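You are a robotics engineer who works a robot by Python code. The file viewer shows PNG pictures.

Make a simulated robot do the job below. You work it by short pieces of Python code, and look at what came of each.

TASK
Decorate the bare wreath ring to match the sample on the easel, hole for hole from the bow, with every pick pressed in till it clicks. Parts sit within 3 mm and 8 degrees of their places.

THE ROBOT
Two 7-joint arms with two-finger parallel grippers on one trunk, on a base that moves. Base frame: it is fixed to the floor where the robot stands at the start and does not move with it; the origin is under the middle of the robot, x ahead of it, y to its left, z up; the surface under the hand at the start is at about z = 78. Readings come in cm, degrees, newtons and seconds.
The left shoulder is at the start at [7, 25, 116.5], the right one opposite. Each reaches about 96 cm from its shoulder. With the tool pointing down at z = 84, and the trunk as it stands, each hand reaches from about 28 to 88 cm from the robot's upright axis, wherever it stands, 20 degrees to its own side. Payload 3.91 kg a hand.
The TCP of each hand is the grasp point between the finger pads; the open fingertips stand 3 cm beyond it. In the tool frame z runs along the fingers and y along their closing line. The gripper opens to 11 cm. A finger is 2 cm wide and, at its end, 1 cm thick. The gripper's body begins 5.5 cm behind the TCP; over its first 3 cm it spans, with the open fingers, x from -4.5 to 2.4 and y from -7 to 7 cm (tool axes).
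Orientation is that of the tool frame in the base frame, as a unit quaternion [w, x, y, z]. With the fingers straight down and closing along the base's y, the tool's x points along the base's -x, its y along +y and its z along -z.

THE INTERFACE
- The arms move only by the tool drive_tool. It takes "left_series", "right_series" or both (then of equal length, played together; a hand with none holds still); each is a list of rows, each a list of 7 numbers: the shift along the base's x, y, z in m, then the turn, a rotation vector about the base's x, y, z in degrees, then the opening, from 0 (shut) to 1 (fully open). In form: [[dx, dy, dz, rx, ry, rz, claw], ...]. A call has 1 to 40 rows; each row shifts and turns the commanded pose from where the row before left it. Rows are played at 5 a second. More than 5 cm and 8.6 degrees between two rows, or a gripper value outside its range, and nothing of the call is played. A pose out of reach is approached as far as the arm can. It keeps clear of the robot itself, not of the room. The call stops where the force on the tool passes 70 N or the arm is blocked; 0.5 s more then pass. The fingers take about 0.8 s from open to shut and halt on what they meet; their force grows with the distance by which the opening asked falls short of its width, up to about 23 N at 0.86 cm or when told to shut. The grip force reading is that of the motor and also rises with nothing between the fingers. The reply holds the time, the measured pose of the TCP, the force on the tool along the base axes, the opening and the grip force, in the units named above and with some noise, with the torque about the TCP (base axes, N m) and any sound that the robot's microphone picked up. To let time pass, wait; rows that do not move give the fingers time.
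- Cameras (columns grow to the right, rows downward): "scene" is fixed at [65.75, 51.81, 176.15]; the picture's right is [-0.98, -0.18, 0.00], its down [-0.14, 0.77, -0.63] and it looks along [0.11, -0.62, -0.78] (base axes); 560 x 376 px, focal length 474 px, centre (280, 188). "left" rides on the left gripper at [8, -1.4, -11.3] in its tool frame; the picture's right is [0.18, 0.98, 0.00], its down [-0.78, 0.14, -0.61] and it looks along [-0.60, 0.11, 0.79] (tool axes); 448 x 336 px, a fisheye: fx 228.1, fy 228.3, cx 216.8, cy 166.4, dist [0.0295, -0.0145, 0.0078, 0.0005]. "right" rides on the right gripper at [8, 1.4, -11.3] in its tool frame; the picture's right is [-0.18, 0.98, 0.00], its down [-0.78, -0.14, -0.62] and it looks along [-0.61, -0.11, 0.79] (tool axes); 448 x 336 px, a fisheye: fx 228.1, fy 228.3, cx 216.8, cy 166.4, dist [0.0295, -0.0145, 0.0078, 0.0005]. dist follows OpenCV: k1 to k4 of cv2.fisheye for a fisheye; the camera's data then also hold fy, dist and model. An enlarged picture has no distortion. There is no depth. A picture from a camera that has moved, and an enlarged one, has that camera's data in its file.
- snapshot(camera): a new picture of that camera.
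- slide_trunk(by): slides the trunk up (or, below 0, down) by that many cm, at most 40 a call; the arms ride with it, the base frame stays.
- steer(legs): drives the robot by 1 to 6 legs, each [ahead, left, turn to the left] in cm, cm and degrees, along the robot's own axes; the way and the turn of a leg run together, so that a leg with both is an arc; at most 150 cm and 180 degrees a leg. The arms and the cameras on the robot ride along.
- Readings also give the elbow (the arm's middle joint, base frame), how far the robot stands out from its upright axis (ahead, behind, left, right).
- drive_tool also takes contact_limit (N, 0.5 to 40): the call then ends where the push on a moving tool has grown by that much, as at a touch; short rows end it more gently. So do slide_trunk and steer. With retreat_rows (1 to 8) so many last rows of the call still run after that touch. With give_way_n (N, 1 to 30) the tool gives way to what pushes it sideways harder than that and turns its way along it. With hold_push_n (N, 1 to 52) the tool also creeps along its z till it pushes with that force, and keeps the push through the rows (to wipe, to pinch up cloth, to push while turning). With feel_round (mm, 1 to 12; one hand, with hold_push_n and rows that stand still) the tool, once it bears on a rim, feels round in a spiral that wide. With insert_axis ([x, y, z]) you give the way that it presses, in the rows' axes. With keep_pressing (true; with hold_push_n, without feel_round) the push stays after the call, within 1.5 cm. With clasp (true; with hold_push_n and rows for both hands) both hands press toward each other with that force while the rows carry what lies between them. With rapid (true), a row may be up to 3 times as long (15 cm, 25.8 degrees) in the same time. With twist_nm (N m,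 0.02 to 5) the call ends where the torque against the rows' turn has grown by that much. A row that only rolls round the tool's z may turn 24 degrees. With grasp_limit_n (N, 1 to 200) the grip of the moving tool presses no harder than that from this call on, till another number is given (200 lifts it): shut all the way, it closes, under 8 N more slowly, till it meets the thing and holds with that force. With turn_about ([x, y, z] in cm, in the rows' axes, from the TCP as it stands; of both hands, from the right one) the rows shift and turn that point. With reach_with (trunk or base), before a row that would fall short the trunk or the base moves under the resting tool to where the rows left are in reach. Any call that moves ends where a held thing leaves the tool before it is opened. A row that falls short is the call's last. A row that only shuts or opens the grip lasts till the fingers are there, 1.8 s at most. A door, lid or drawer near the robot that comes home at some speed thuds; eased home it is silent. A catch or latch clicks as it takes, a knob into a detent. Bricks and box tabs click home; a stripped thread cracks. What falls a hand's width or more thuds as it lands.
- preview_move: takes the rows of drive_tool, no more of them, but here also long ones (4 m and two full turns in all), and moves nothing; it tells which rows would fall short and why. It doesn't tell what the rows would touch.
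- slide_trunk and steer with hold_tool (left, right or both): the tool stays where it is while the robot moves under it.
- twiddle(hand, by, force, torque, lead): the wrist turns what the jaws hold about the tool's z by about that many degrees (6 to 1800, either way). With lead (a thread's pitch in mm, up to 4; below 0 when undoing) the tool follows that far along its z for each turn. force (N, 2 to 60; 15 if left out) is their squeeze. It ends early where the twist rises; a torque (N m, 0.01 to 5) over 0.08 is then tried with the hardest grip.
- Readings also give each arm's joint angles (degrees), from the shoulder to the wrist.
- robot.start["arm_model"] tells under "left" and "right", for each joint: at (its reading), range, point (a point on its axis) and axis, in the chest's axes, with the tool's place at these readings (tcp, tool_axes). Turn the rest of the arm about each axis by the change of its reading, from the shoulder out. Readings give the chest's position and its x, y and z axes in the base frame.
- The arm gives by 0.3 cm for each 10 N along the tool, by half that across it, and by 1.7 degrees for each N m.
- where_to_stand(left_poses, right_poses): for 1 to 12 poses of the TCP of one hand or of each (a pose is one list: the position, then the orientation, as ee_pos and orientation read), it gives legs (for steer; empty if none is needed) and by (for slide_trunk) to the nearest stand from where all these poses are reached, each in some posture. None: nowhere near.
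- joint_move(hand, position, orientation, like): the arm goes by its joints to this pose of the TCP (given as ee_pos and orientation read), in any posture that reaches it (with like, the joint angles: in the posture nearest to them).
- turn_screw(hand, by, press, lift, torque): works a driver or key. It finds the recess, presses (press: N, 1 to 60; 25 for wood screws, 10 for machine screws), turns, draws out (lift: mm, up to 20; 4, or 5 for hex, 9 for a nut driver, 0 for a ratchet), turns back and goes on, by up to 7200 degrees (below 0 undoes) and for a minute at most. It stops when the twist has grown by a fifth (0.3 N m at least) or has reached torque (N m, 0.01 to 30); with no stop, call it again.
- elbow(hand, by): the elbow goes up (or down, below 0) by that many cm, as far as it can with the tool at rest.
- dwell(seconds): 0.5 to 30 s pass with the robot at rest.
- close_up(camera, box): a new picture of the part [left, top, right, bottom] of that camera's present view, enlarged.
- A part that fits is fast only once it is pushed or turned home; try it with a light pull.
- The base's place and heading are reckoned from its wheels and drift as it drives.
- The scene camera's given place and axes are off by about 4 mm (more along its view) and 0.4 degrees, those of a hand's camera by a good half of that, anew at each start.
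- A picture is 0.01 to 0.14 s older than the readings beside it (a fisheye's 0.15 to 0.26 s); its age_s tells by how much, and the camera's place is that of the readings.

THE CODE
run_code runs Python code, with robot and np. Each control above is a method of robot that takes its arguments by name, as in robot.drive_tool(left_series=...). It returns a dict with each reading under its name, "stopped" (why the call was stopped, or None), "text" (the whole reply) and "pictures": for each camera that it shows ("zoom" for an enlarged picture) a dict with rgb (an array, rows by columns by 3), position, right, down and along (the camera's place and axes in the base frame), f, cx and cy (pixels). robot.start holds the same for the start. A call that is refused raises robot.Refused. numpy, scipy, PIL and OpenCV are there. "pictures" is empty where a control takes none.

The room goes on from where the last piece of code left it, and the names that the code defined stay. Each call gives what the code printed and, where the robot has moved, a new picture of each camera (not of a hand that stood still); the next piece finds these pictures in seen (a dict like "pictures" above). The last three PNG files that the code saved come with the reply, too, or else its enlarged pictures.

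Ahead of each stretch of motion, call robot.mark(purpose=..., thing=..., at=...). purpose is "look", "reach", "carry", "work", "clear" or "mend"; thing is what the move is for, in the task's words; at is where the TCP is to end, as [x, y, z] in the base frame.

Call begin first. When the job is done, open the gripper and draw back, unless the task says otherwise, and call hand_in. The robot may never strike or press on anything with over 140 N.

Request:
begin()

```text
The code runs in /workdir/runs/start0.
t: 0.0
left_ee_pos: [53.96, -4.82, 104.29]
left_orientation: [0.0, 0.001, 1.0, 0.001]
left_contact_force: [0.5, 0.0, -1.0]
left_wrist_torque: [0.0, 0.02, 0.02]
left_grip_width: 11.01
left_gripper_force: 0.0
left_joint angles: [88.2, 11.4, -77.4, 93.8, -91.1, 102.3, -97.9]
left_elbow: [46.57, 31.12, 115.52]
right_ee_pos: [41.21, -56.51, 106.91]
right_orientation: [-0.001, 0.0, 1.0, 0.001]
right_contact_force: [0.7, -0.8, 0.2]
right_wrist_torque: [-0.01, -0.04, 0.0]
right_grip_width: 11.0
right_gripper_force: 0.1
right_joint angles: [-4.5, 80.2, 28.0, 110.9, 88.6, -115.1, 17.7]
right_elbow: [7.99, -64.5, 110.36]
trunk travel left (down, up): [-60.0, 34.0]
robot x, y, heading: [0.14, -0.05, -0.1]
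stands out: [58.5, 29.0, 37.5, 71.9]
chest position: [0.45, -0.2, 116.49]
chest axes: [[1.0, 0.0, -0.0033], [0.0, 1.0, 0.002], [0.0033, -0.002, 1.0]]
at 0 s; pictures: scene, right, left
```

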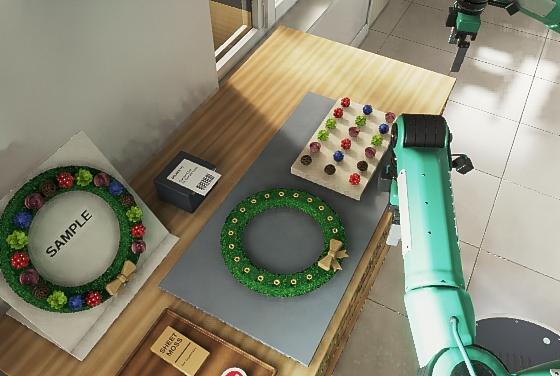

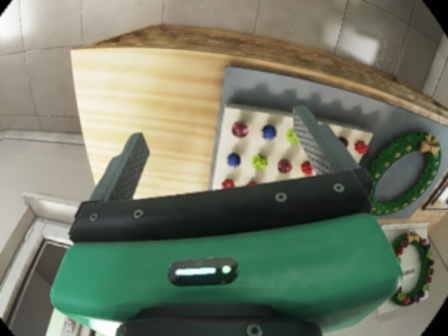

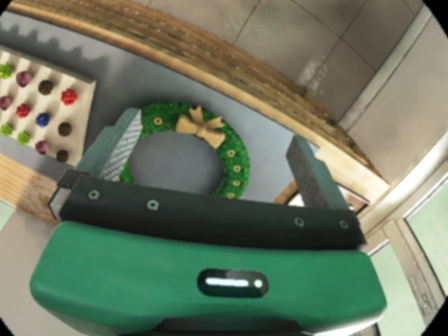

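```python
from PIL import Image
import cv2
print(robot.start.keys())
print({k:(v if k!='rgb' else v.shape) for k,v in robot.start['pictures']['scene'].items()})
print({k:(v if k!='rgb' else v.shape) for k,v in robot.start['pictures']['left'].items()})
zs=robot.close_up(camera='scene',box=[0,150,160,330])
zr=robot.close_up(camera='scene',box=[205,175,365,310])
zp=robot.close_up(camera='scene',box=[280,85,410,205])
for z in (zs,zr,zp):
    print(z['text']); print({k:(v if k!='rgb' else v.shape) for k,v in z['pictures']['zoom'].items()})
```

```text
dict_keys(['stopped', 'text', 't', 'left_ee_pos', 'left_orientation', 'left_contact_force', 'left_wrist_torque', 'left_grip_width', 'left_gripper_force', 'left_joint angles', 'left_elbow', 'right_ee_pos', 'right_orientation', 'right_contact_force', 'right_wrist_torque', 'right_grip_width', 'right_gripper_force', 'right_joint angles', 'right_elbow', 'trunk travel left (down, up)', 'robot x, y, heading', 'stands out', 'chest position', 'chest axes', 'pictures', 'arm_model'])
{'position': array([ 65.75,  51.81, 176.15]), 'right': array([-0.9833, -0.1821,  0.    ]), 'down': array([-0.1418,  0.7657, -0.6274]), 'along': array([ 0.1143, -0.6169, -0.7787]), 'f': 474.4, 'cx': 280.0, 'cy': 188.0, 'age_s': 0.086, 'rgb': (376, 560, 3)}
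{'position': array([ 45.95,  -6.34, 115.7 ]), 'right': array([-1.789e-01,  9.838e-01, -2.000e-04]), 'down': array([0.7767, 0.1413, 0.6137]), 'along': array([ 0.6039,  0.1096, -0.7895]), 'f': 228.1, 'cx': 216.8, 'cy': 166.4, 'fy': 228.3, 'dist': array([ 0.0295, -0.0145,  0.0078,  0.0005]), 'model': 'fisheye', 'age_s': 0.21, 'rgb': (336, 448, 3)}
2.09 times; it has an f, cx and cy of its own
{'position': array([ 65.75,  51.81, 176.15]), 'right': array([-0.9833, -0.1821,  0.    ]), 'down': array([-0.1418,  0.7657, -0.6274]), 'along': array([ 0.1143, -0.6169, -0.7787]), 'f': 990.9, 'cx': 584.9, 'cy': 79.4, 'age_s': 0.086, 'rgb': (376, 560, 3)}
2.78 times; it has an f, cx and cy of its own
{'position': array([ 65.75,  51.81, 176.15]), 'right': array([-0.9833, -0.1821,  0.    ]), 'down': array([-0.1418,  0.7657, -0.6274]), 'along': array([ 0.1143, -0.6169, -0.7787]), 'f': 1321.2, 'cx': 266.1, 'cy': 36.2, 'age_s': 0.086, 'rgb': (376, 560, 3)}
3.13 times; it has an f, cx and cy of its own
{'position': array([ 65.75,  51.81, 176.15]), 'right': array([-0.9833, -0.1821,  0.    ]), 'down': array([-0.1418,  0.7657, -0.6274]), 'along': array([ 0.1143, -0.6169, -0.7787]), 'f': 1486.4, 'cx': 76.3, 'cy': 322.7, 'age_s': 0.086, 'rgb': (376, 560, 3)}
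at 0 s; pictures: 002_zoom.png, 003_zoom.png, 004_zoom.png
```

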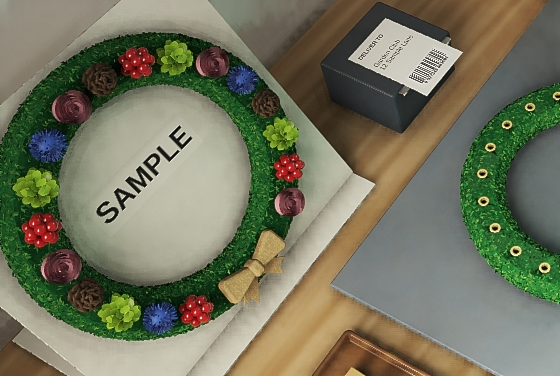

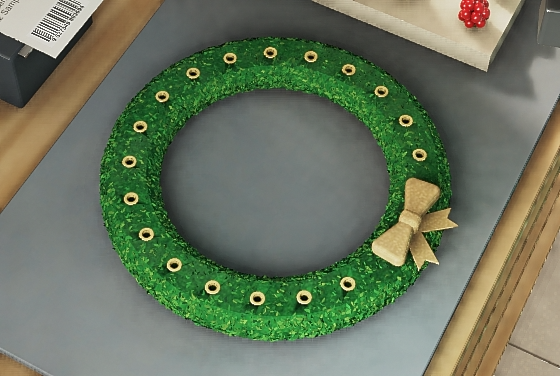

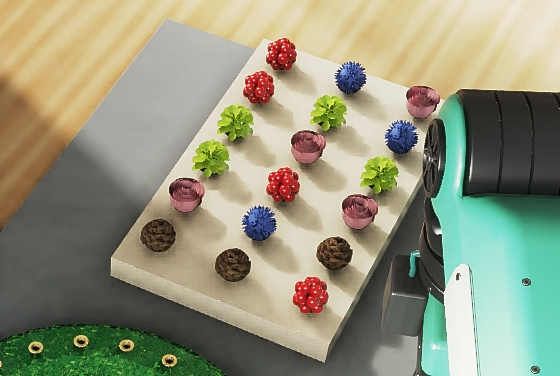

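```python
def zoom(cam,box):
    return robot.close_up(camera=cam,box=box)['pictures']['zoom']
def save(p,name,s=2):
    im=p['rgb'] if isinstance(p,dict) else p
    Image.fromarray(cv2.resize(im,None,fx=s,fy=s,interpolation=cv2.INTER_CUBIC)).save(name)
zA=zoom('scene',[295,135,388,198]); zB=zoom('scene',[310,90,403,153]); zC=zoom('scene',[255,180,348,243])
save(zA,'a.png');save(zB,'b.png');save(zC,'c.png')
print(robot.start['arm_model'])
```

```text
{'left': {'at': [88.17, 11.42, -77.38, 93.79, -91.15, 102.27, -97.94], 'range': [[-66.0, 170.0], [-23.0, 147.0], [-147.0, 147.0], [2.0, 144.0], [-164.0, 164.0], [-115.0, 115.0], [-172.0, 172.0]], 'point': [[6.62, 17.67, 0.02], [6.62, 25.23, 0.0], [18.38, 27.61, -0.34], [46.21, 31.24, -0.71], [49.78, 20.06, 1.82], [53.15, -4.28, 7.26], [53.18, -4.29, 1.76]], 'axis': [[0.0, -1.0, 0.002], [0.0287, 0.002, 0.9996], [-0.9798, -0.1979, 0.0285], [0.0152, -0.2161, -0.9763], [-0.1341, 0.9671, -0.2161], [0.9904, 0.1385, 0.0053], [-0.0058, 0.0029, 1.0]], 'slides': [False, False, False, False, False, False, False], 'tcp': [53.26, -4.33, -11.74], 'tool_axes': [[-1.0, -0.0004, -0.0058], [-0.0004, 1.0, -0.0029], [0.0058, -0.0029, -1.0]]}, 'right': {'at': [-4.53, 80.17, 27.97, 110.87, 88.62, -115.11, 17.68], 'range': [[-66.0, 170.0], [-23.0, 147.0], [-147.0, 147.0], [2.0, 144.0], [-164.0, 164.0], [-115.0, 115.0], [-172.0, 172.0]], 'point': [[6.62, -17.21, 0.09], [6.62, -24.77, 0.11], [6.46, -36.59, -1.91], [7.93, -64.35, -5.84], [18.74, -62.97, -0.8], [40.39, -56.0, 9.97], [40.42, -56.02, 4.47]], 'axis': [[0.0, -1.0, 0.002], [-0.9971, 0.0002, 0.0757], [-0.0129, -0.9857, -0.1683], [-0.4018, -0.149, 0.9035], [0.8602, 0.277, 0.4282], [0.3043, -0.9525, 0.0049], [0.0056, -0.0033, -1.0]], 'slides': [False, False, False, False, False, False, False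], 'tcp': [40.49, -56.06, -9.03], 'tool_axes': [[-1.0, -0.0006, -0.0056], [-0.0006, 1.0, -0.0033], [0.0056, -0.0033, -1.0]]}}
at 0 s; pictures: a.png, b.png, c.png
```

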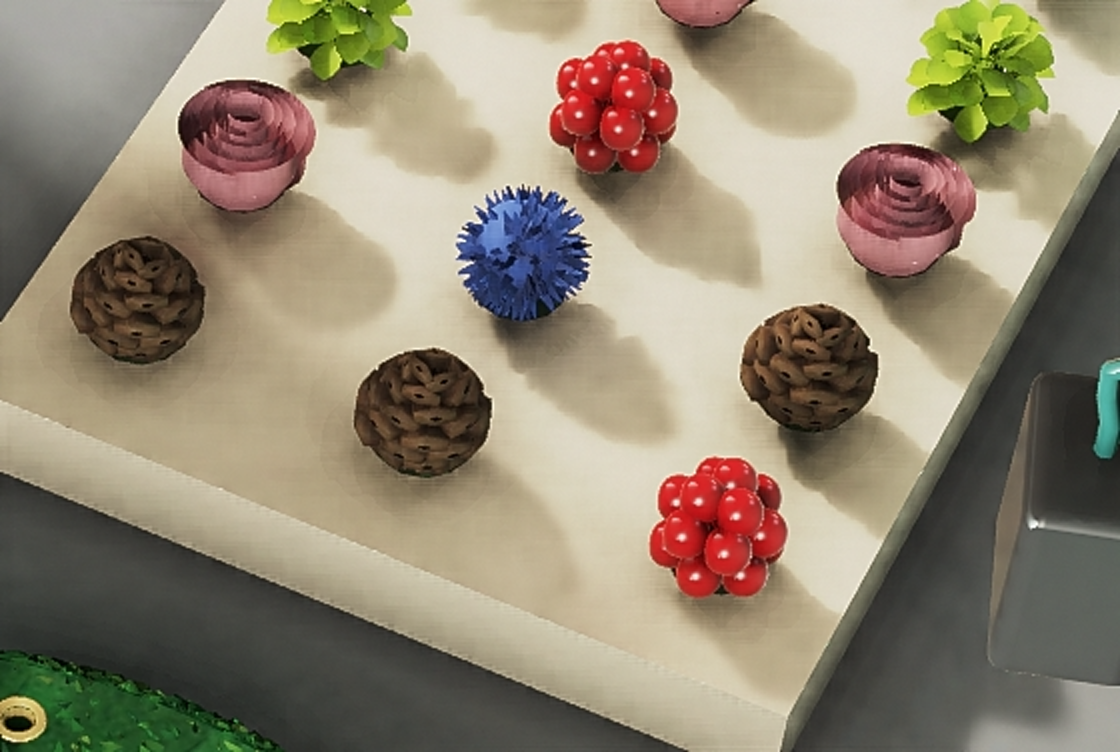

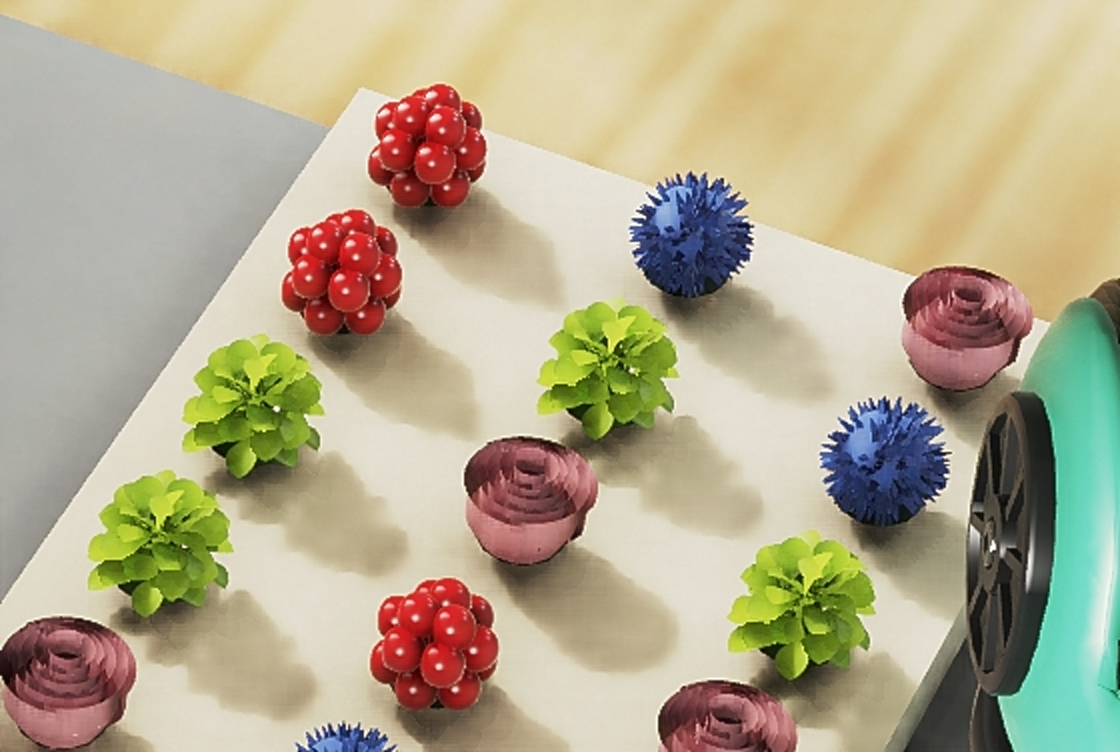

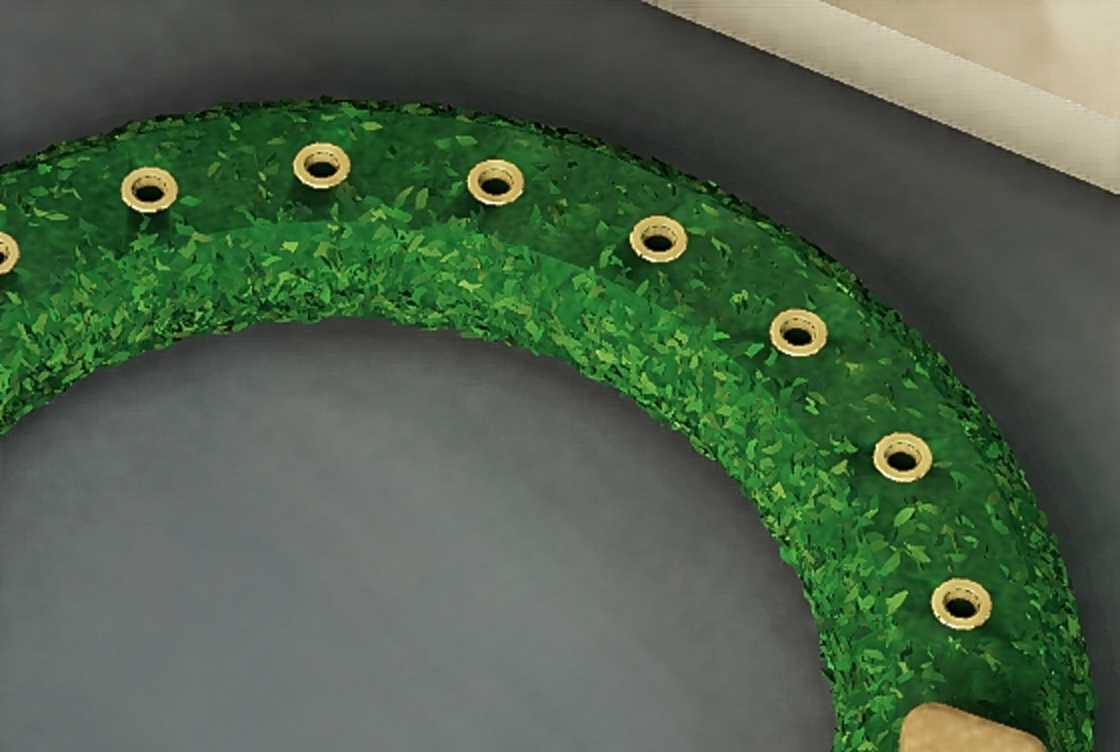

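```python
zL1=zoom('left',[110,85,270,205]); zL2=zoom('left',[0,55,130,175]); zR1=zoom('right',[215,95,385,205])
for z in (zL1,zL2,zR1): print({k:(v if k!='rgb' else v.shape) for k,v in z.items()})
save(zL1,'a.png');save(zL2,'b.png');save(zR1,'c.png')
```

```text
{'position': array([ 45.95,  -6.34, 115.7 ]), 'right': array([-1.789e-01,  9.838e-01, -2.000e-04]), 'down': array([0.7767, 0.1413, 0.6137]), 'along': array([ 0.6039,  0.1096, -0.7895]), 'f': 579.6, 'cx': 304.4, 'cy': 286.6, 'age_s': 0.21, 'rgb': (448, 448, 3)}
{'position': array([ 45.95,  -6.34, 115.7 ]), 'right': array([-1.789e-01,  9.838e-01, -2.000e-04]), 'down': array([0.7767, 0.1413, 0.6137]), 'along': array([ 0.6039,  0.1096, -0.7895]), 'f': 398.9, 'cx': 606.9, 'cy': 368.9, 'age_s': 0.21, 'rgb': (448, 448, 3)}
{'position': array([ 33.3 , -55.08, 118.17]), 'right': array([0.1783, 0.984 , 0.0025]), 'down': array([ 0.7762, -0.1423,  0.6142]), 'along': array([ 0.6047, -0.1075, -0.7891]), 'f': 478.3, 'cx': 3.8, 'cy': 268.5, 'age_s': 0.258, 'rgb': (448, 448, 3)}
at 0 s; pictures: a.png, b.png, c.png
```

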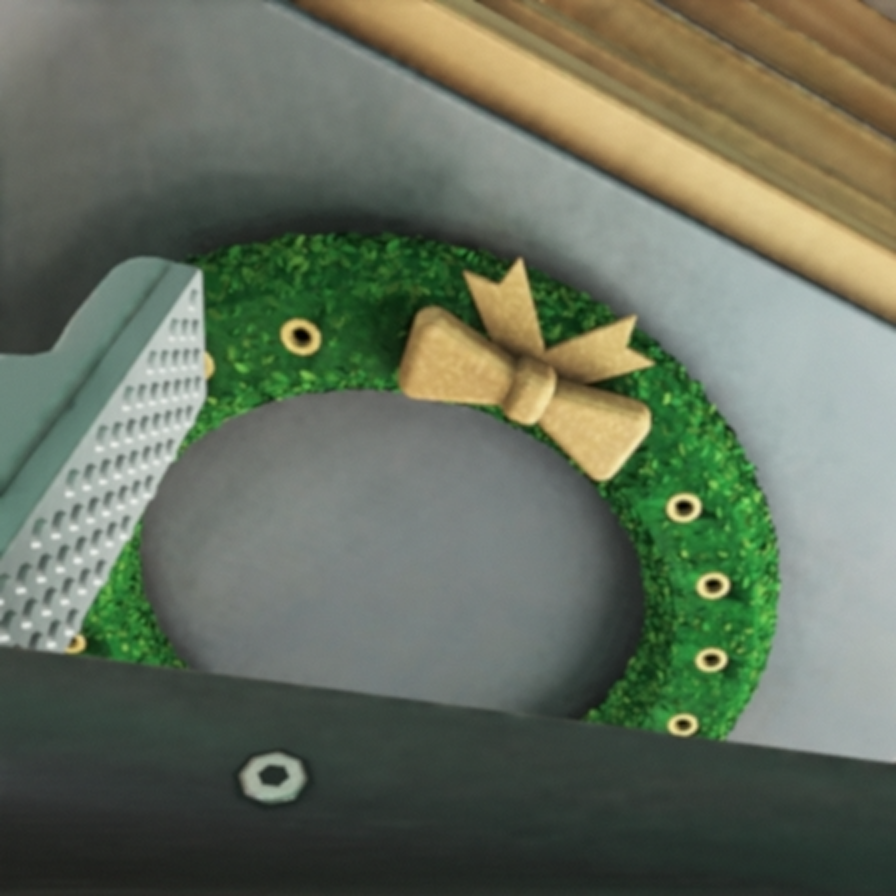

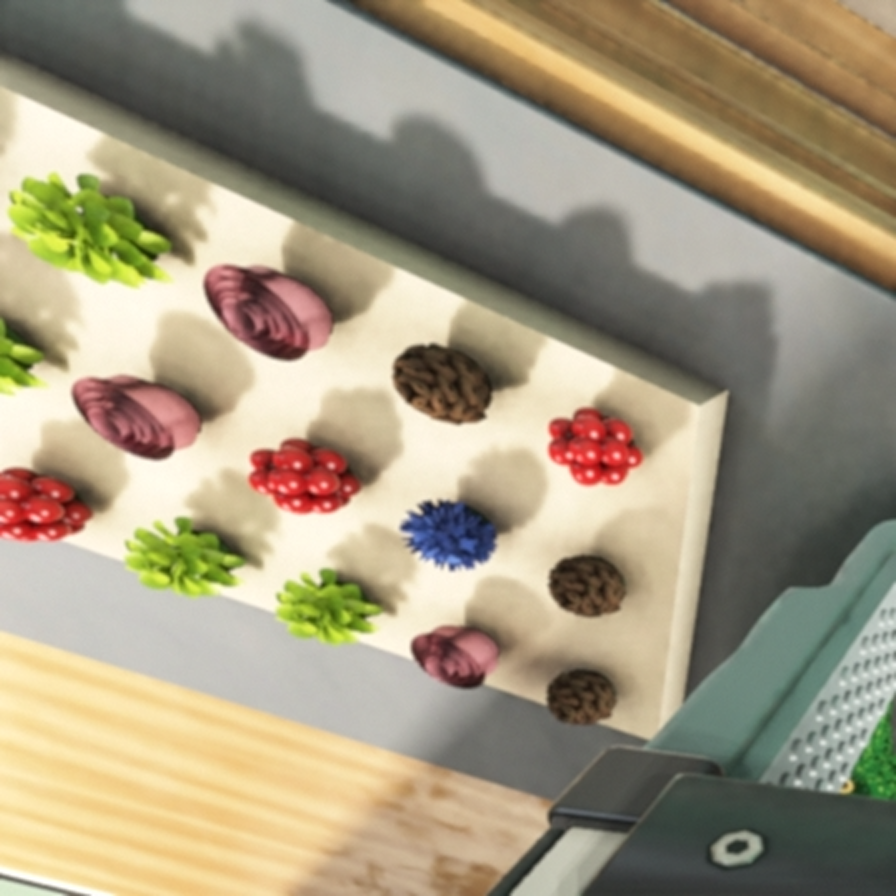

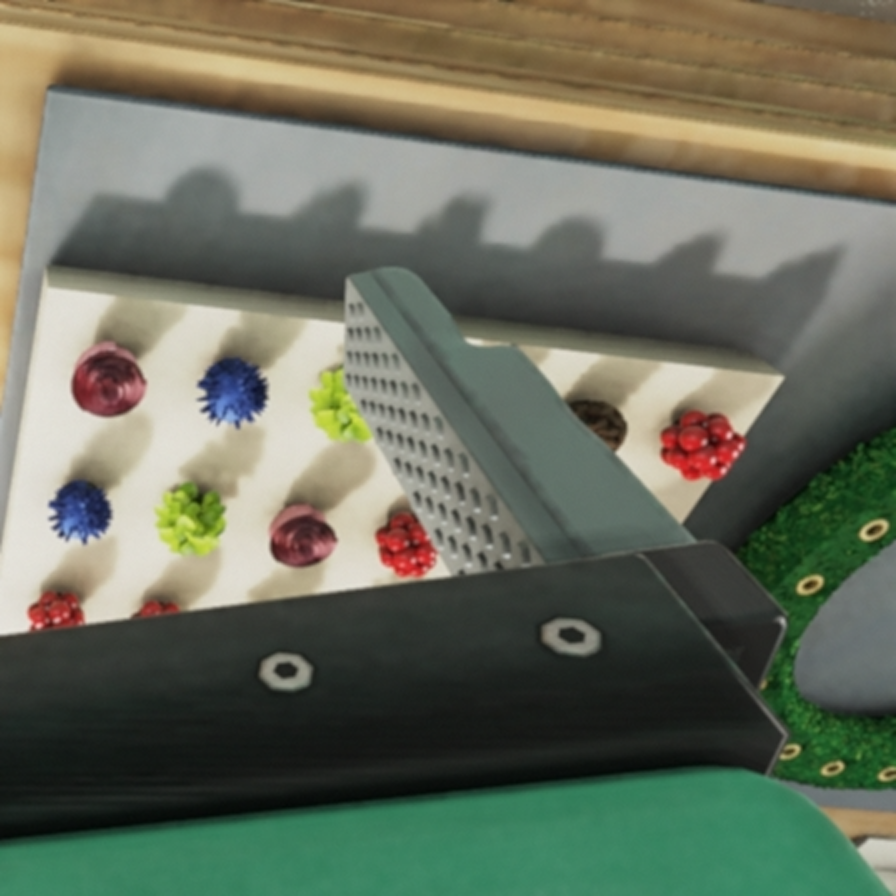

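```python
from scipy.spatial.transform import Rotation as Rot
from scipy.optimize import least_squares
from scipy import ndimage as ndi
np.set_printoptions(precision=2,suppress=True,linewidth=160)
def Rm(p): return np.array([p['right'],p['down'],p['along']])
def ray(p,u,v):
    if p.get('model')=='fisheye':
        K=np.array([[p['f'],0,p['cx']],[0,p['fy'],p['cy']],[0,0,1]])
        xy=cv2.fisheye.undistortPoints(np.array([[[u,v]]],float),K,np.array(p['dist'],float))[0,0]
    else: xy=[(u-p['cx'])/p['f'],(v-p['cy'])/p['f']]
    d=Rm(p).T@np.array([xy[0],xy[1],1.]); return d/np.linalg.norm(d)
def proj(p,X):
    c=Rm(p)@(np.array(X,float)-p['position'])
    if p.get('model')=='fisheye':
        r=np.hypot(c[0],c[1]); th=np.arctan2(r,c[2]); k=p['dist']
        td=th*(1+k[0]*th**2+k[1]*th**4+k[2]*th**6+k[3]*th**8)
        return np.array([p['cx']+p['f']*td*c[0]/r,p['cy']+p['fy']*td*c[1]/r])
    return np.array([p['cx']+p['f']*c[0]/c[2],p['cy']+p['f']*c[1]/c[2]])
def onz(p,u,v,z):
    d=ray(p,u,v); return p['position']+d*(z-p['position'][2])/d[2]
def tri(obs):
    A=np.zeros((3,3));b=np.zeros(3)
    for p,u,v in obs:
        d=ray(p,u,v);M=np.eye(3)-np.outer(d,d);A+=M;b+=M@p['position']
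    X=np.linalg.solve(A,b)
    return X,[round(float(np.linalg.norm(np.cross(X-p['position'],ray(p,u,v)))),2) for p,u,v in obs]
pr=zr['pictures']['zoom']; pp=zp['pictures']['zoom']
H0=[(347,284),(304,297),(257,298),(212,287),(174,265),(147,234),(131,199),(129,162),(140,127),(162,96),(193,73),(230,58),(270,52),(311,57),(348,70),(381,91),(405,120),(419,155)]
for i,(u,v) in zip([0,1,2,3,17],[(683,508),(713,585),(711,659),(682,724),(300,337)]):
    print(i,tri([(pr,*H0[i]),(zL1,u/2,v/2)]))
for i,(u,v) in zip([17,16,15,14,13],[(873,530),(873,530),(810,585),(810,585),(810,585)]):
    print('R',i,tri([(pr,*H0[i]),(zR1,u/2,v/2)]))
print('heads')
print(tri([(pp,310,294),(zL2,595/2,447/2),(zR1,703/2,445/2)]))
print(tri([(pp,334,252),(zL2,442/2,383/2)]))
print(tri([(pp,259,222),(zL2,449/2,535/2)]))
print(tri([(pp,283,184),(zL2,303/2,477/2),(zR1,407/2,545/2)]))
print(tri([(pp,350,77),(zR1,80/2,511/2)]))
print(tri([(pp,401,136),(zR1,233/2,392/2)]))
print('corner',tri([(pp,326,362),(zL2,727/2,392/2)]), tri([(pp,329,343),(zL2,700/2,402/2),(zR1,784/2,375/2)]))
```

```text
0 (array([68.71,  0.55, 81.41]), [0.08, 0.08])
1 (array([71.88,  2.39, 81.53]), [0.06, 0.06])
2 (array([75.52,  3.17, 81.56]), [0.05, 0.05])
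3 (array([79.25,  2.85, 81.55]), [0.07, 0.07])
17 (array([ 64.45, -13.07,  81.17]), [0.15, 0.15])
R 17 (array([ 66.91, -16.25,  79.5 ]), [3.16, 3.16])
R 16 (array([ 67.34, -17.82,  80.77]), [1.66, 1.66])
R 15 (array([ 69.84, -20.29,  81.38]), [1.73, 1.73])
R 14 (array([ 71.69, -20.65,  81.55]), [0.02, 0.02])
R 13 (array([ 73.91, -20.49,  81.3 ]), [1.56, 1.56])
heads
(array([ 61.02, -29.06,  82.6 ]), [0.26, 0.28, 0.08])
(array([ 59.55, -34.71,  81.97]), [0.28, 0.28])
(array([ 66.14, -36.52,  82.47]), [0.28, 0.28])
(array([ 64.47, -41.36,  82.56]), [0.31, 0.32, 0.02])
(array([ 59.79, -56.33,  82.3 ]), [0.09, 0.09])
(array([ 54.72, -49.13,  82.37]), [0.07, 0.07])
corner (array([ 59.13, -25.65,  78.3 ]), [0.25, 0.25]) (array([ 59.  , -25.4 ,  81.06]), [0.21, 0.23, 0.08])
at 0 s; pictures: none, as the robot has not moved
```

```python
s1=zoom('scene',[0,160,93,223]); s2=zoom('scene',[65,160,158,223]); s3=zoom('scene',[0,255,93,318])
save(s1,'a.png');save(s2,'b.png');save(s3,'c.png')
```

```text
at 0 s; pictures: a.png, b.png, c.png
```

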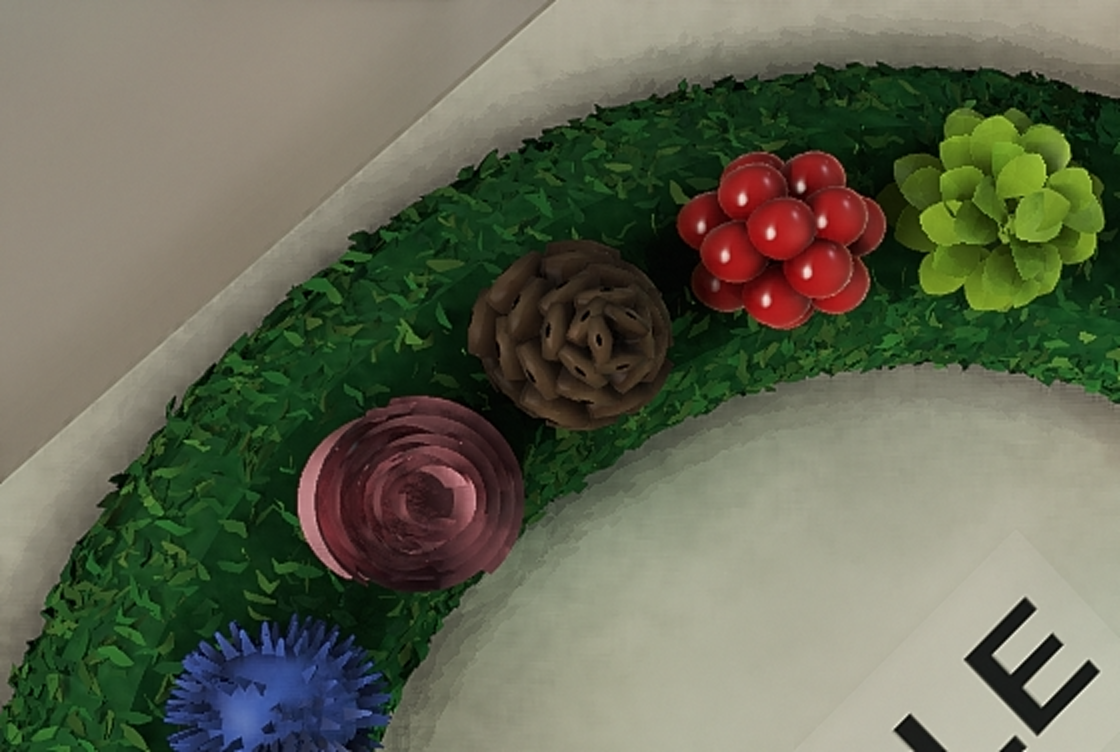

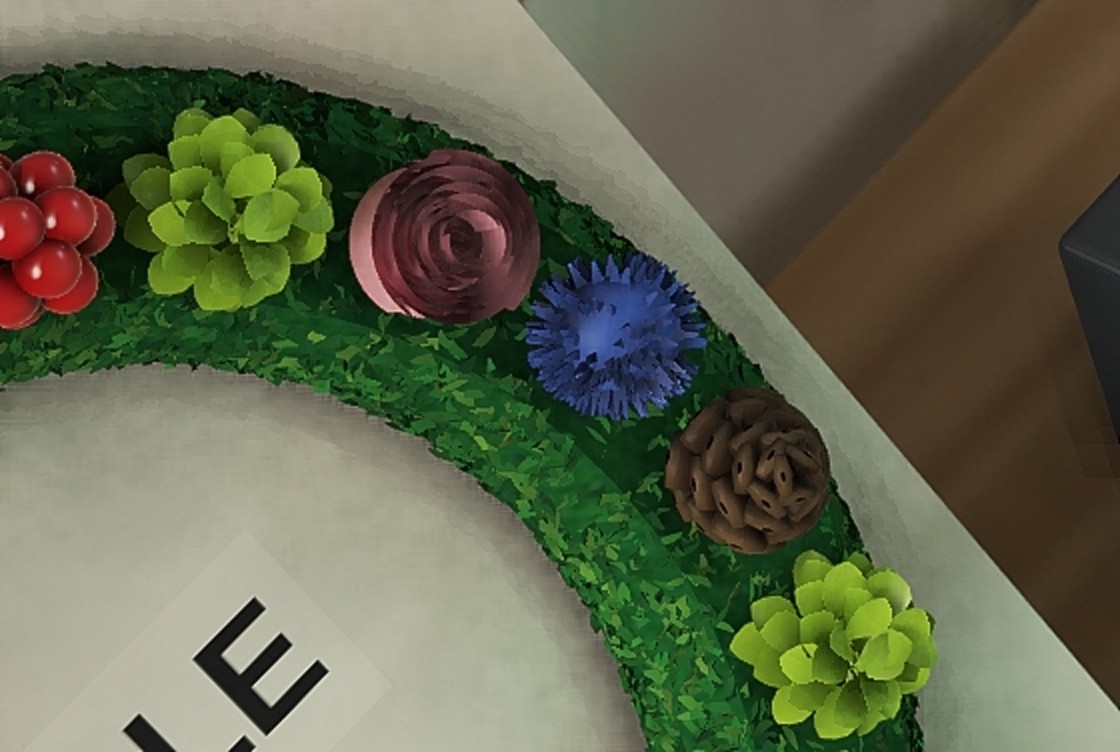

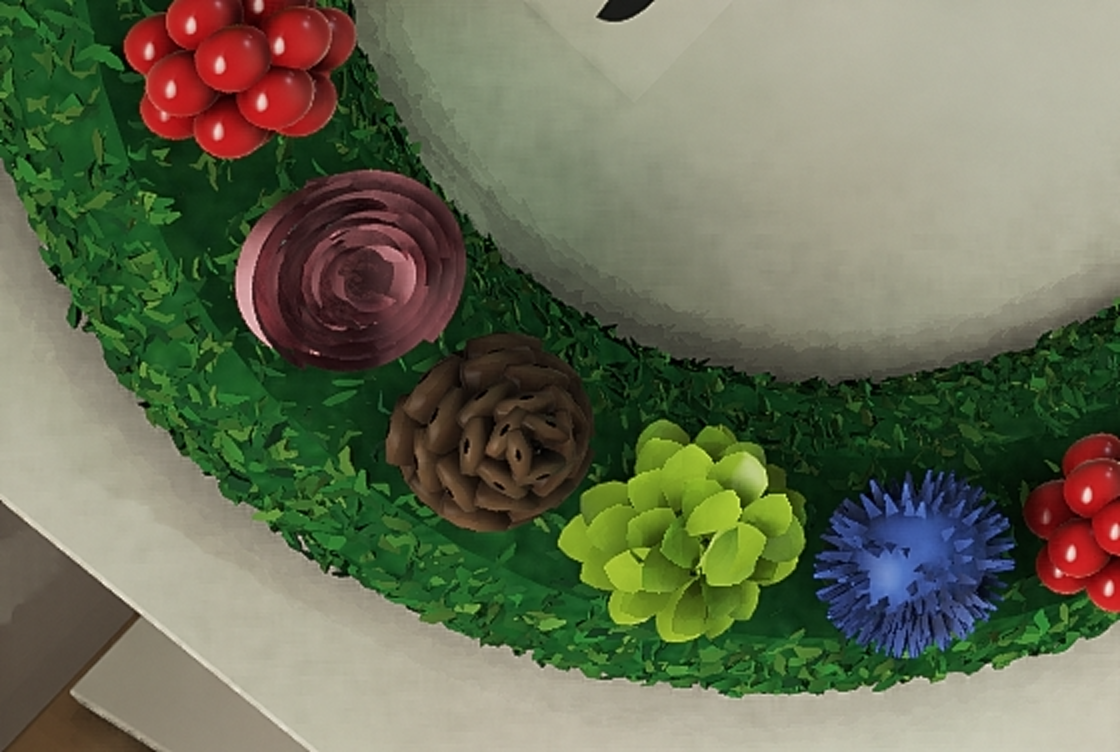

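```python
s4=zoom('scene',[0,205,93,268]); s5=zoom('scene',[75,205,168,268]); s6=zoom('scene',[60,255,153,318])
save(s4,'a.png');save(s5,'b.png');save(s6,'c.png')
```

```text
at 0 s; pictures: a.png, b.png, c.png
```

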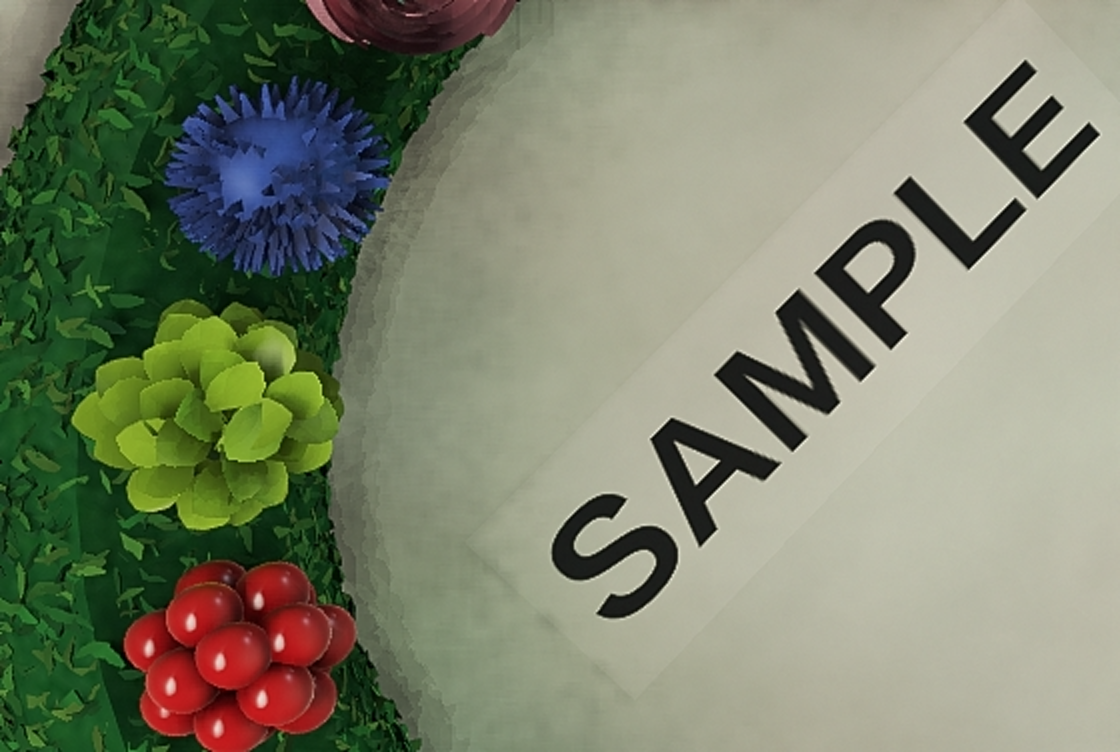

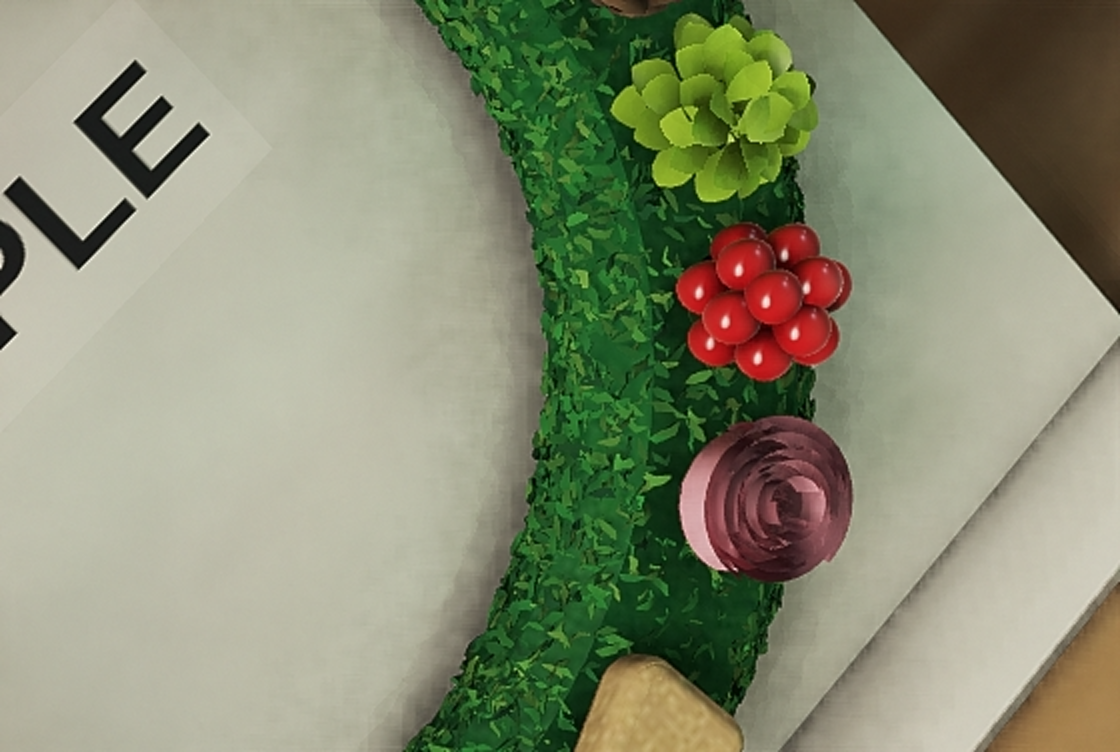

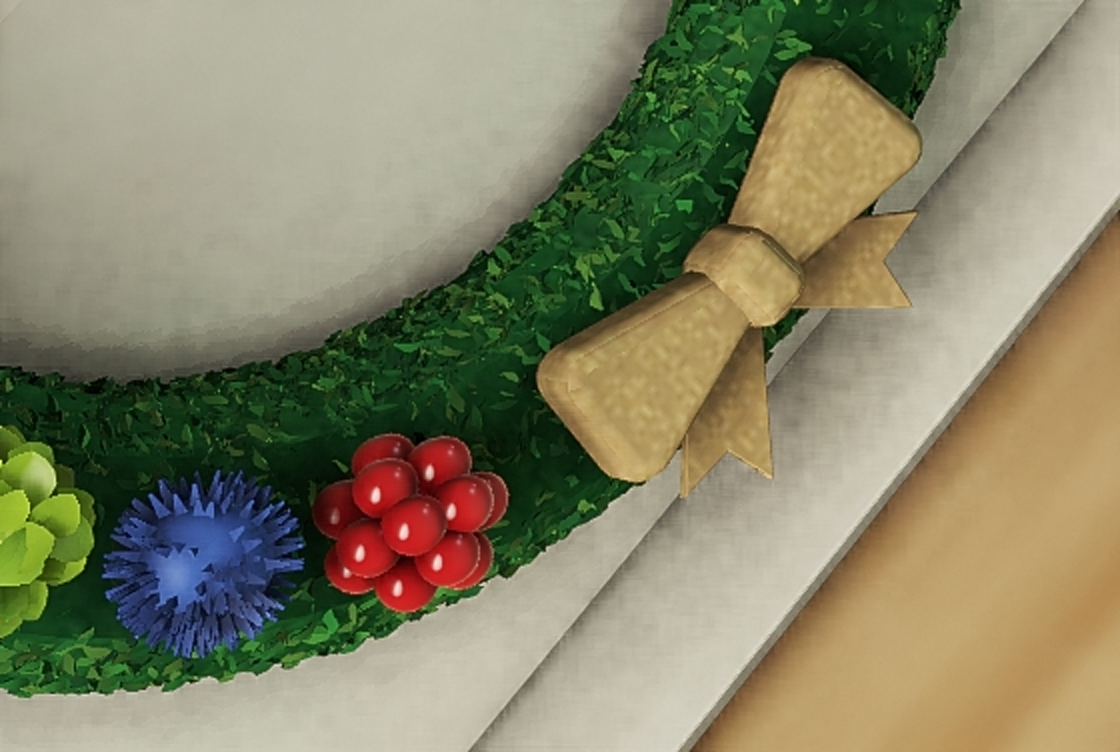

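```python
S0=robot.start['pictures']['scene']
def eyelet(p,uv,rad):
    im=p['rgb'].astype(float); u,v=uv
    yy,xx=np.mgrid[:im.shape[0],:im.shape[1]]
    win=(xx-u)**2+(yy-v)**2<rad**2
    R=im[...,0]
    if win.sum()<20: return None
    hi=np.percentile(R[win],95); lo=np.percentile(R[win],25)
    m=(R>(hi+lo)/2)&win&(R>im[...,1]*0.95)
    m=ndi.binary_closing(m,iterations=1)
    lab,n=ndi.label(m)
    if n==0: return None
    k=np.argmax(ndi.sum(m,lab,range(1,n+1)))+1
    pts=np.argwhere(lab==k)[:,::-1].astype(np.float32)
    hull=cv2.convexHull(pts)
    M=cv2.moments(hull)
    if M['m00']<10 or len(hull)<5: return None
    e=cv2.fitEllipse(hull)
    return np.array([M['m10']/M['m00'],M['m01']/M['m00']]),e[1]
def zoom_at(cam,base,X,half):
    c=proj(base,X); w,h=half
    return zoom(cam,[int(round(c[0]-w)),int(round(c[1]-h)),int(round(c[0]+w)),int(round(c[1]+h))])
Hobs=[];Hs=[]
for i,(u,v) in enumerate(H0):
    X=onz(pr,u,v,81.5); z=zoom_at('scene',S0,X,(46,31))
    c,e=eyelet(z,proj(z,X),22)
    Hobs.append(({k:v for k,v in z.items() if k!='rgb'},*c)); Hs.append(onz(z,*c,81.5))
    print(i,Hs[-1],np.array(e)*np.linalg.norm(X-z['position'])/z['f'])
Hs=np.array(Hs)
def ringm(q,z=81.5): 
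    a=np.radians(q[3]+q[4]*np.arange(18)); return np.c_[q[0]+q[2]*np.cos(a),q[1]+q[2]*np.sin(a),np.full(18,z)]
r=least_squares(lambda q:(ringm(q)-Hs)[:,:2].ravel(),[76,-9,12,130,-18]); print(r.x,np.abs(r.fun).max()); print(r.fun.reshape(-1,2).T)
qring=r.x
for uv in [(455,77),(330,370),(280,26),(310,92),(160,287),(307,367)]: print(uv,onz(S0,*uv,78))
for uv in [(111,256),(329,343),(264,40)]: print('block',onz(pp,*uv,81))
```

```text
0 [68.6  0.6 81.5] [1.07 1.19]
1 [71.84  2.43 81.5 ] [1.09 1.19]
2 [75.47  3.2  81.5 ] [1.08 1.19]
3 [79.18  2.88 81.5 ] [1.07 1.21]
4 [82.63  1.47 81.5 ] [1.06 1.2 ]
5 [85.52 -0.88 81.5 ] [1.02 1.22]
6 [87.59 -3.97 81.5 ] [1.01 1.21]
7 [88.64 -7.53 81.5 ] [1.01 1.2 ]
8 [ 88.61 -11.24  81.5 ] [0.98 1.19]
9 [ 87.47 -14.77  81.5 ] [0.96 1.18]
10 [ 85.35 -17.81  81.5 ] [0.95 1.18]
11 [ 82.41 -20.08  81.5 ] [0.95 1.19]
12 [ 78.93 -21.38  81.5 ] [0.96 1.18]
13 [ 75.23 -21.61  81.5 ] [0.96 1.19]
14 [ 71.61 -20.73  81.5 ] [0.96 1.18]
15 [ 68.41 -18.84  81.5 ] [0.97 1.2 ]
16 [ 65.91 -16.09  81.5 ] [0.98 1.21]
17 [ 64.33 -12.73  81.5 ] [1.   1.23]
[ 76.3   -9.23  12.45 128.06 -17.16] 0.029753530394696526
[[ 0.02  0.02  0.02  0.01  0.01 -0.   -0.01 -0.01 -0.01 -0.01 -0.02 -0.01 -0.01 -0.02 -0.01  0.    0.01  0.02]
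 [-0.03 -0.02  0.    0.01  0.02  0.02  0.03  0.03  0.02  0.    0.   -0.01 -0.02 -0.02 -0.02 -0.02 -0.    0.  ]]
(455, 77) [ 32.32 -82.27  78.  ]
(330, 370) [61.54 18.85 78.  ]
(280, 26) [  94.05 -100.93   78.  ]
(310, 92) [ 77.92 -66.16  78.  ]
(160, 287) [101.73   7.46  78.  ]
(307, 367) [66.22 19.11 78.  ]
block [ 78.14 -31.29  81.  ]
block [ 59.13 -25.23  81.  ]
block [ 68.22 -61.54  81.  ]
at 0 s; pictures: 032_zoom.png, 033_zoom.png, 034_zoom.png
```

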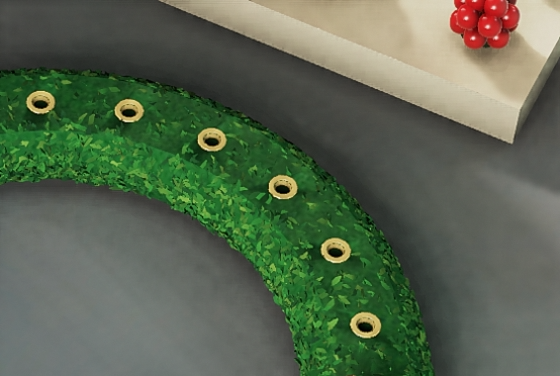

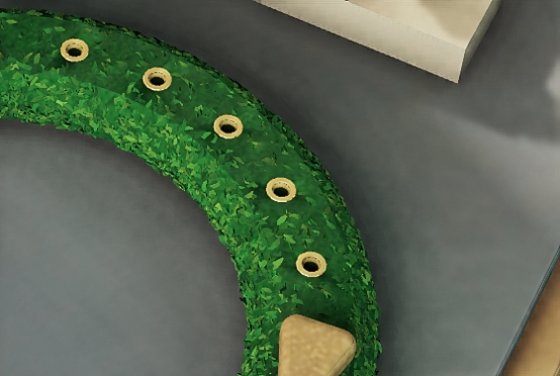

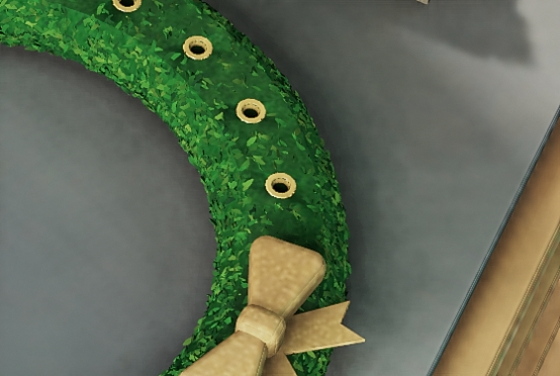

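```python
# block: column c (0 = nearest the ring), row r (0 = nearest the robot)
BK={(0,0):('red',310,294),(0,1):('cone',233,263),(0,2):('cone',158,234),
    (1,0):('cone',334,252),(1,1):('blue',259,222),(1,2):('rose',187,193),
    (2,0):('rose',359,210),(2,1):('red',283,184),(2,2):('green',210,158),
    (3,0):('green',379,173),(3,1):('rose',308,146),(3,2):('green',235,121),
    (4,0):('blue',401,136),(4,1):('green',328,112),(4,2):('red',259,86),
    (5,0):('rose',422,100),(5,1):('blue',350,77),(5,2):('red',281,53)}
SEQ=['red','blue','green','cone','rose','red','green','blue','rose','cone','red','green','rose','blue','cone','green','red','rose']
from collections import Counter
print(Counter(SEQ),Counter(v[0] for v in BK.values()))
keys=list(BK); P=np.array([onz(pp,*BK[k][1:],82.4) for k in keys])
def gridm(q,k):
    a=np.radians(q[2]); n=np.array([np.cos(a),np.sin(a)]); t=np.array([np.sin(a),-np.cos(a)])
    return q[:2]+k[0]*q[3]*t+k[1]*q[4]*n
r=least_squares(lambda q:np.concatenate([gridm(q,k)-P[i,:2] for i,k in enumerate(keys)]),[61,-29,-17,5.4,6.5]); qgrid=r.x; print(qgrid); print(r.fun.reshape(-1,2).T)
def Rtool(psi): return Rot.from_euler('z',psi,degrees=True)*Rot.from_quat([0,1,0,0])
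def wxyz(R): q=R.as_quat(); return [float(q[3]),float(q[0]),float(q[1]),float(q[2])]
def fromw(q): return Rot.from_quat([q[1],q[2],q[3],q[0]])
Hm=ringm(qring)
def psi_of(i,lo=-95):
    return (qring[3]+qring[4]*i-90-lo)%180+lo
poses=[[*map(float,Hm[i][:2]),z]+wxyz(Rtool(psi_of(i))) for i,z in [(0,85),(3,90),(6,90),(7,85),(8,90),(13,85),(17,85)]]+[[*map(float,gridm(qgrid,k)),85]+wxyz(Rtool(0)) for k in [(0,0),(5,0),(5,2),(0,2)]]
print(robot.where_to_stand(right_poses=poses)['text'])
for uv in [(470,330),(490,319),(520,319),(550,328)]: print([onz(S0,*uv,z) for z in (20,30)])
```

```text
Counter({'red': 4, 'green': 4, 'rose': 4, 'blue': 3, 'cone': 3}) Counter({'red': 4, 'rose': 4, 'green': 4, 'cone': 3, 'blue': 3})
[ 61.11 -29.01 -17.81   5.26   6.98]
[[-0.04 -0.03 -0.04 -0.06  0.01  0.12  0.09 -0.01 -0.06 -0.07  0.13 -0.03  0.01 -0.06  0.01  0.08 -0.01 -0.04]
 [-0.06  0.02 -0.02 -0.08  0.06  0.2   0.16 -0.05 -0.16 -0.04  0.07 -0.04  0.01 -0.18  0.03  0.14 -0.05  0.01]]
legs: [[15.0, 7.5, 0.0], [0.0, 0.0, 15.0]]
by: 0.0
[array([ 13.73, -22.61,  20.  ]), array([ 17.06, -17.85,  30.  ])]
[array([  6.68, -27.92,  20.  ]), array([ 10.46, -22.81,  30.  ])]
[array([ -3.52, -29.81,  20.  ]), array([  0.91, -24.58,  30.  ])]
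[array([-13.18, -28.31,  20.  ]), array([ -8.12, -23.18,  30.  ])]
at 0 s; pictures: scene
```

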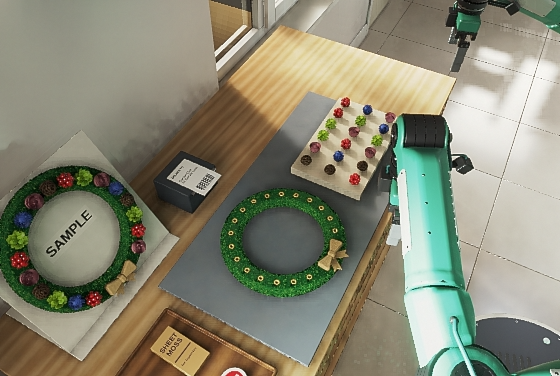

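```python
def rows_between(p0,R0,p1,R1,g):
    return [*((np.array(p1)-p0)/100),*np.degrees((R1*R0.inv()).as_rotvec()),g]
avail=dict(BK); PLAN=[]
for i,t in enumerate(SEQ):
    k=min([k for k in avail if avail[k][0]==t],key=lambda k:(k[0],k[1])); PLAN.append(k); del avail[k]
print(PLAN,[round(psi_of(i)) for i in range(18)])
for sh in [(16,6),(17,3)]:
  for rng in (range(0,6),range(6,12),range(12,18)):
    p=np.array(robot.start['right_ee_pos']);R=fromw(robot.start['right_orientation']);rows=[]
    for i in rng:
        for tgt in (gridm(qgrid,PLAN[i]),Hm[i][:2]):
            p1=np.array([tgt[0]-sh[0],tgt[1]-sh[1],86]);R1=Rtool(psi_of(i))
            rows.append([float(x) for x in rows_between(p,R,p1,R1,0.4)]);p,R=p1,R1
    try: print(sh,rng,robot.preview_move(right_series=rows)['text'])
    except robot.Refused as e: print(sh,rng,e)
```

```text
[(0, 0), (1, 1), (2, 2), (0, 1), (1, 2), (2, 1), (3, 0), (4, 0), (2, 0), (0, 2), (4, 2), (3, 2), (3, 1), (5, 1), (1, 0), (4, 1), (5, 2), (5, 0)] [38, 21, 4, -13, -31, -48, -65, -82, 81, 64, 46, 29, 12, -5, -22, -39, -57, -74]
(16, 6) range(0, 6) row 11 goes too far
(16, 6) range(6, 12) row 11 goes too far
(16, 6) range(12, 18) right hand would fall short: row 2 (row 2: joint 1, 2 at its end (1 is at the shoulder); short by 1.6 cm and 0.0 degrees; another posture of the arm reaches the last pose; with reach_with the robot looks for a place from which the rows are in reach)
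(17, 3) range(0, 6) row 11 goes too far
(17, 3) range(6, 12) row 10 goes too far
(17, 3) range(12, 18) right hand would fall short: row 2 (row 2: joint 1, 2 at its end (1 is at the shoulder); short by 2.8 cm and 0.0 degrees; another posture of the arm reaches the last pose; with reach_with the robot looks for a place from which the rows are in reach)
at 0 s; pictures: scene
```

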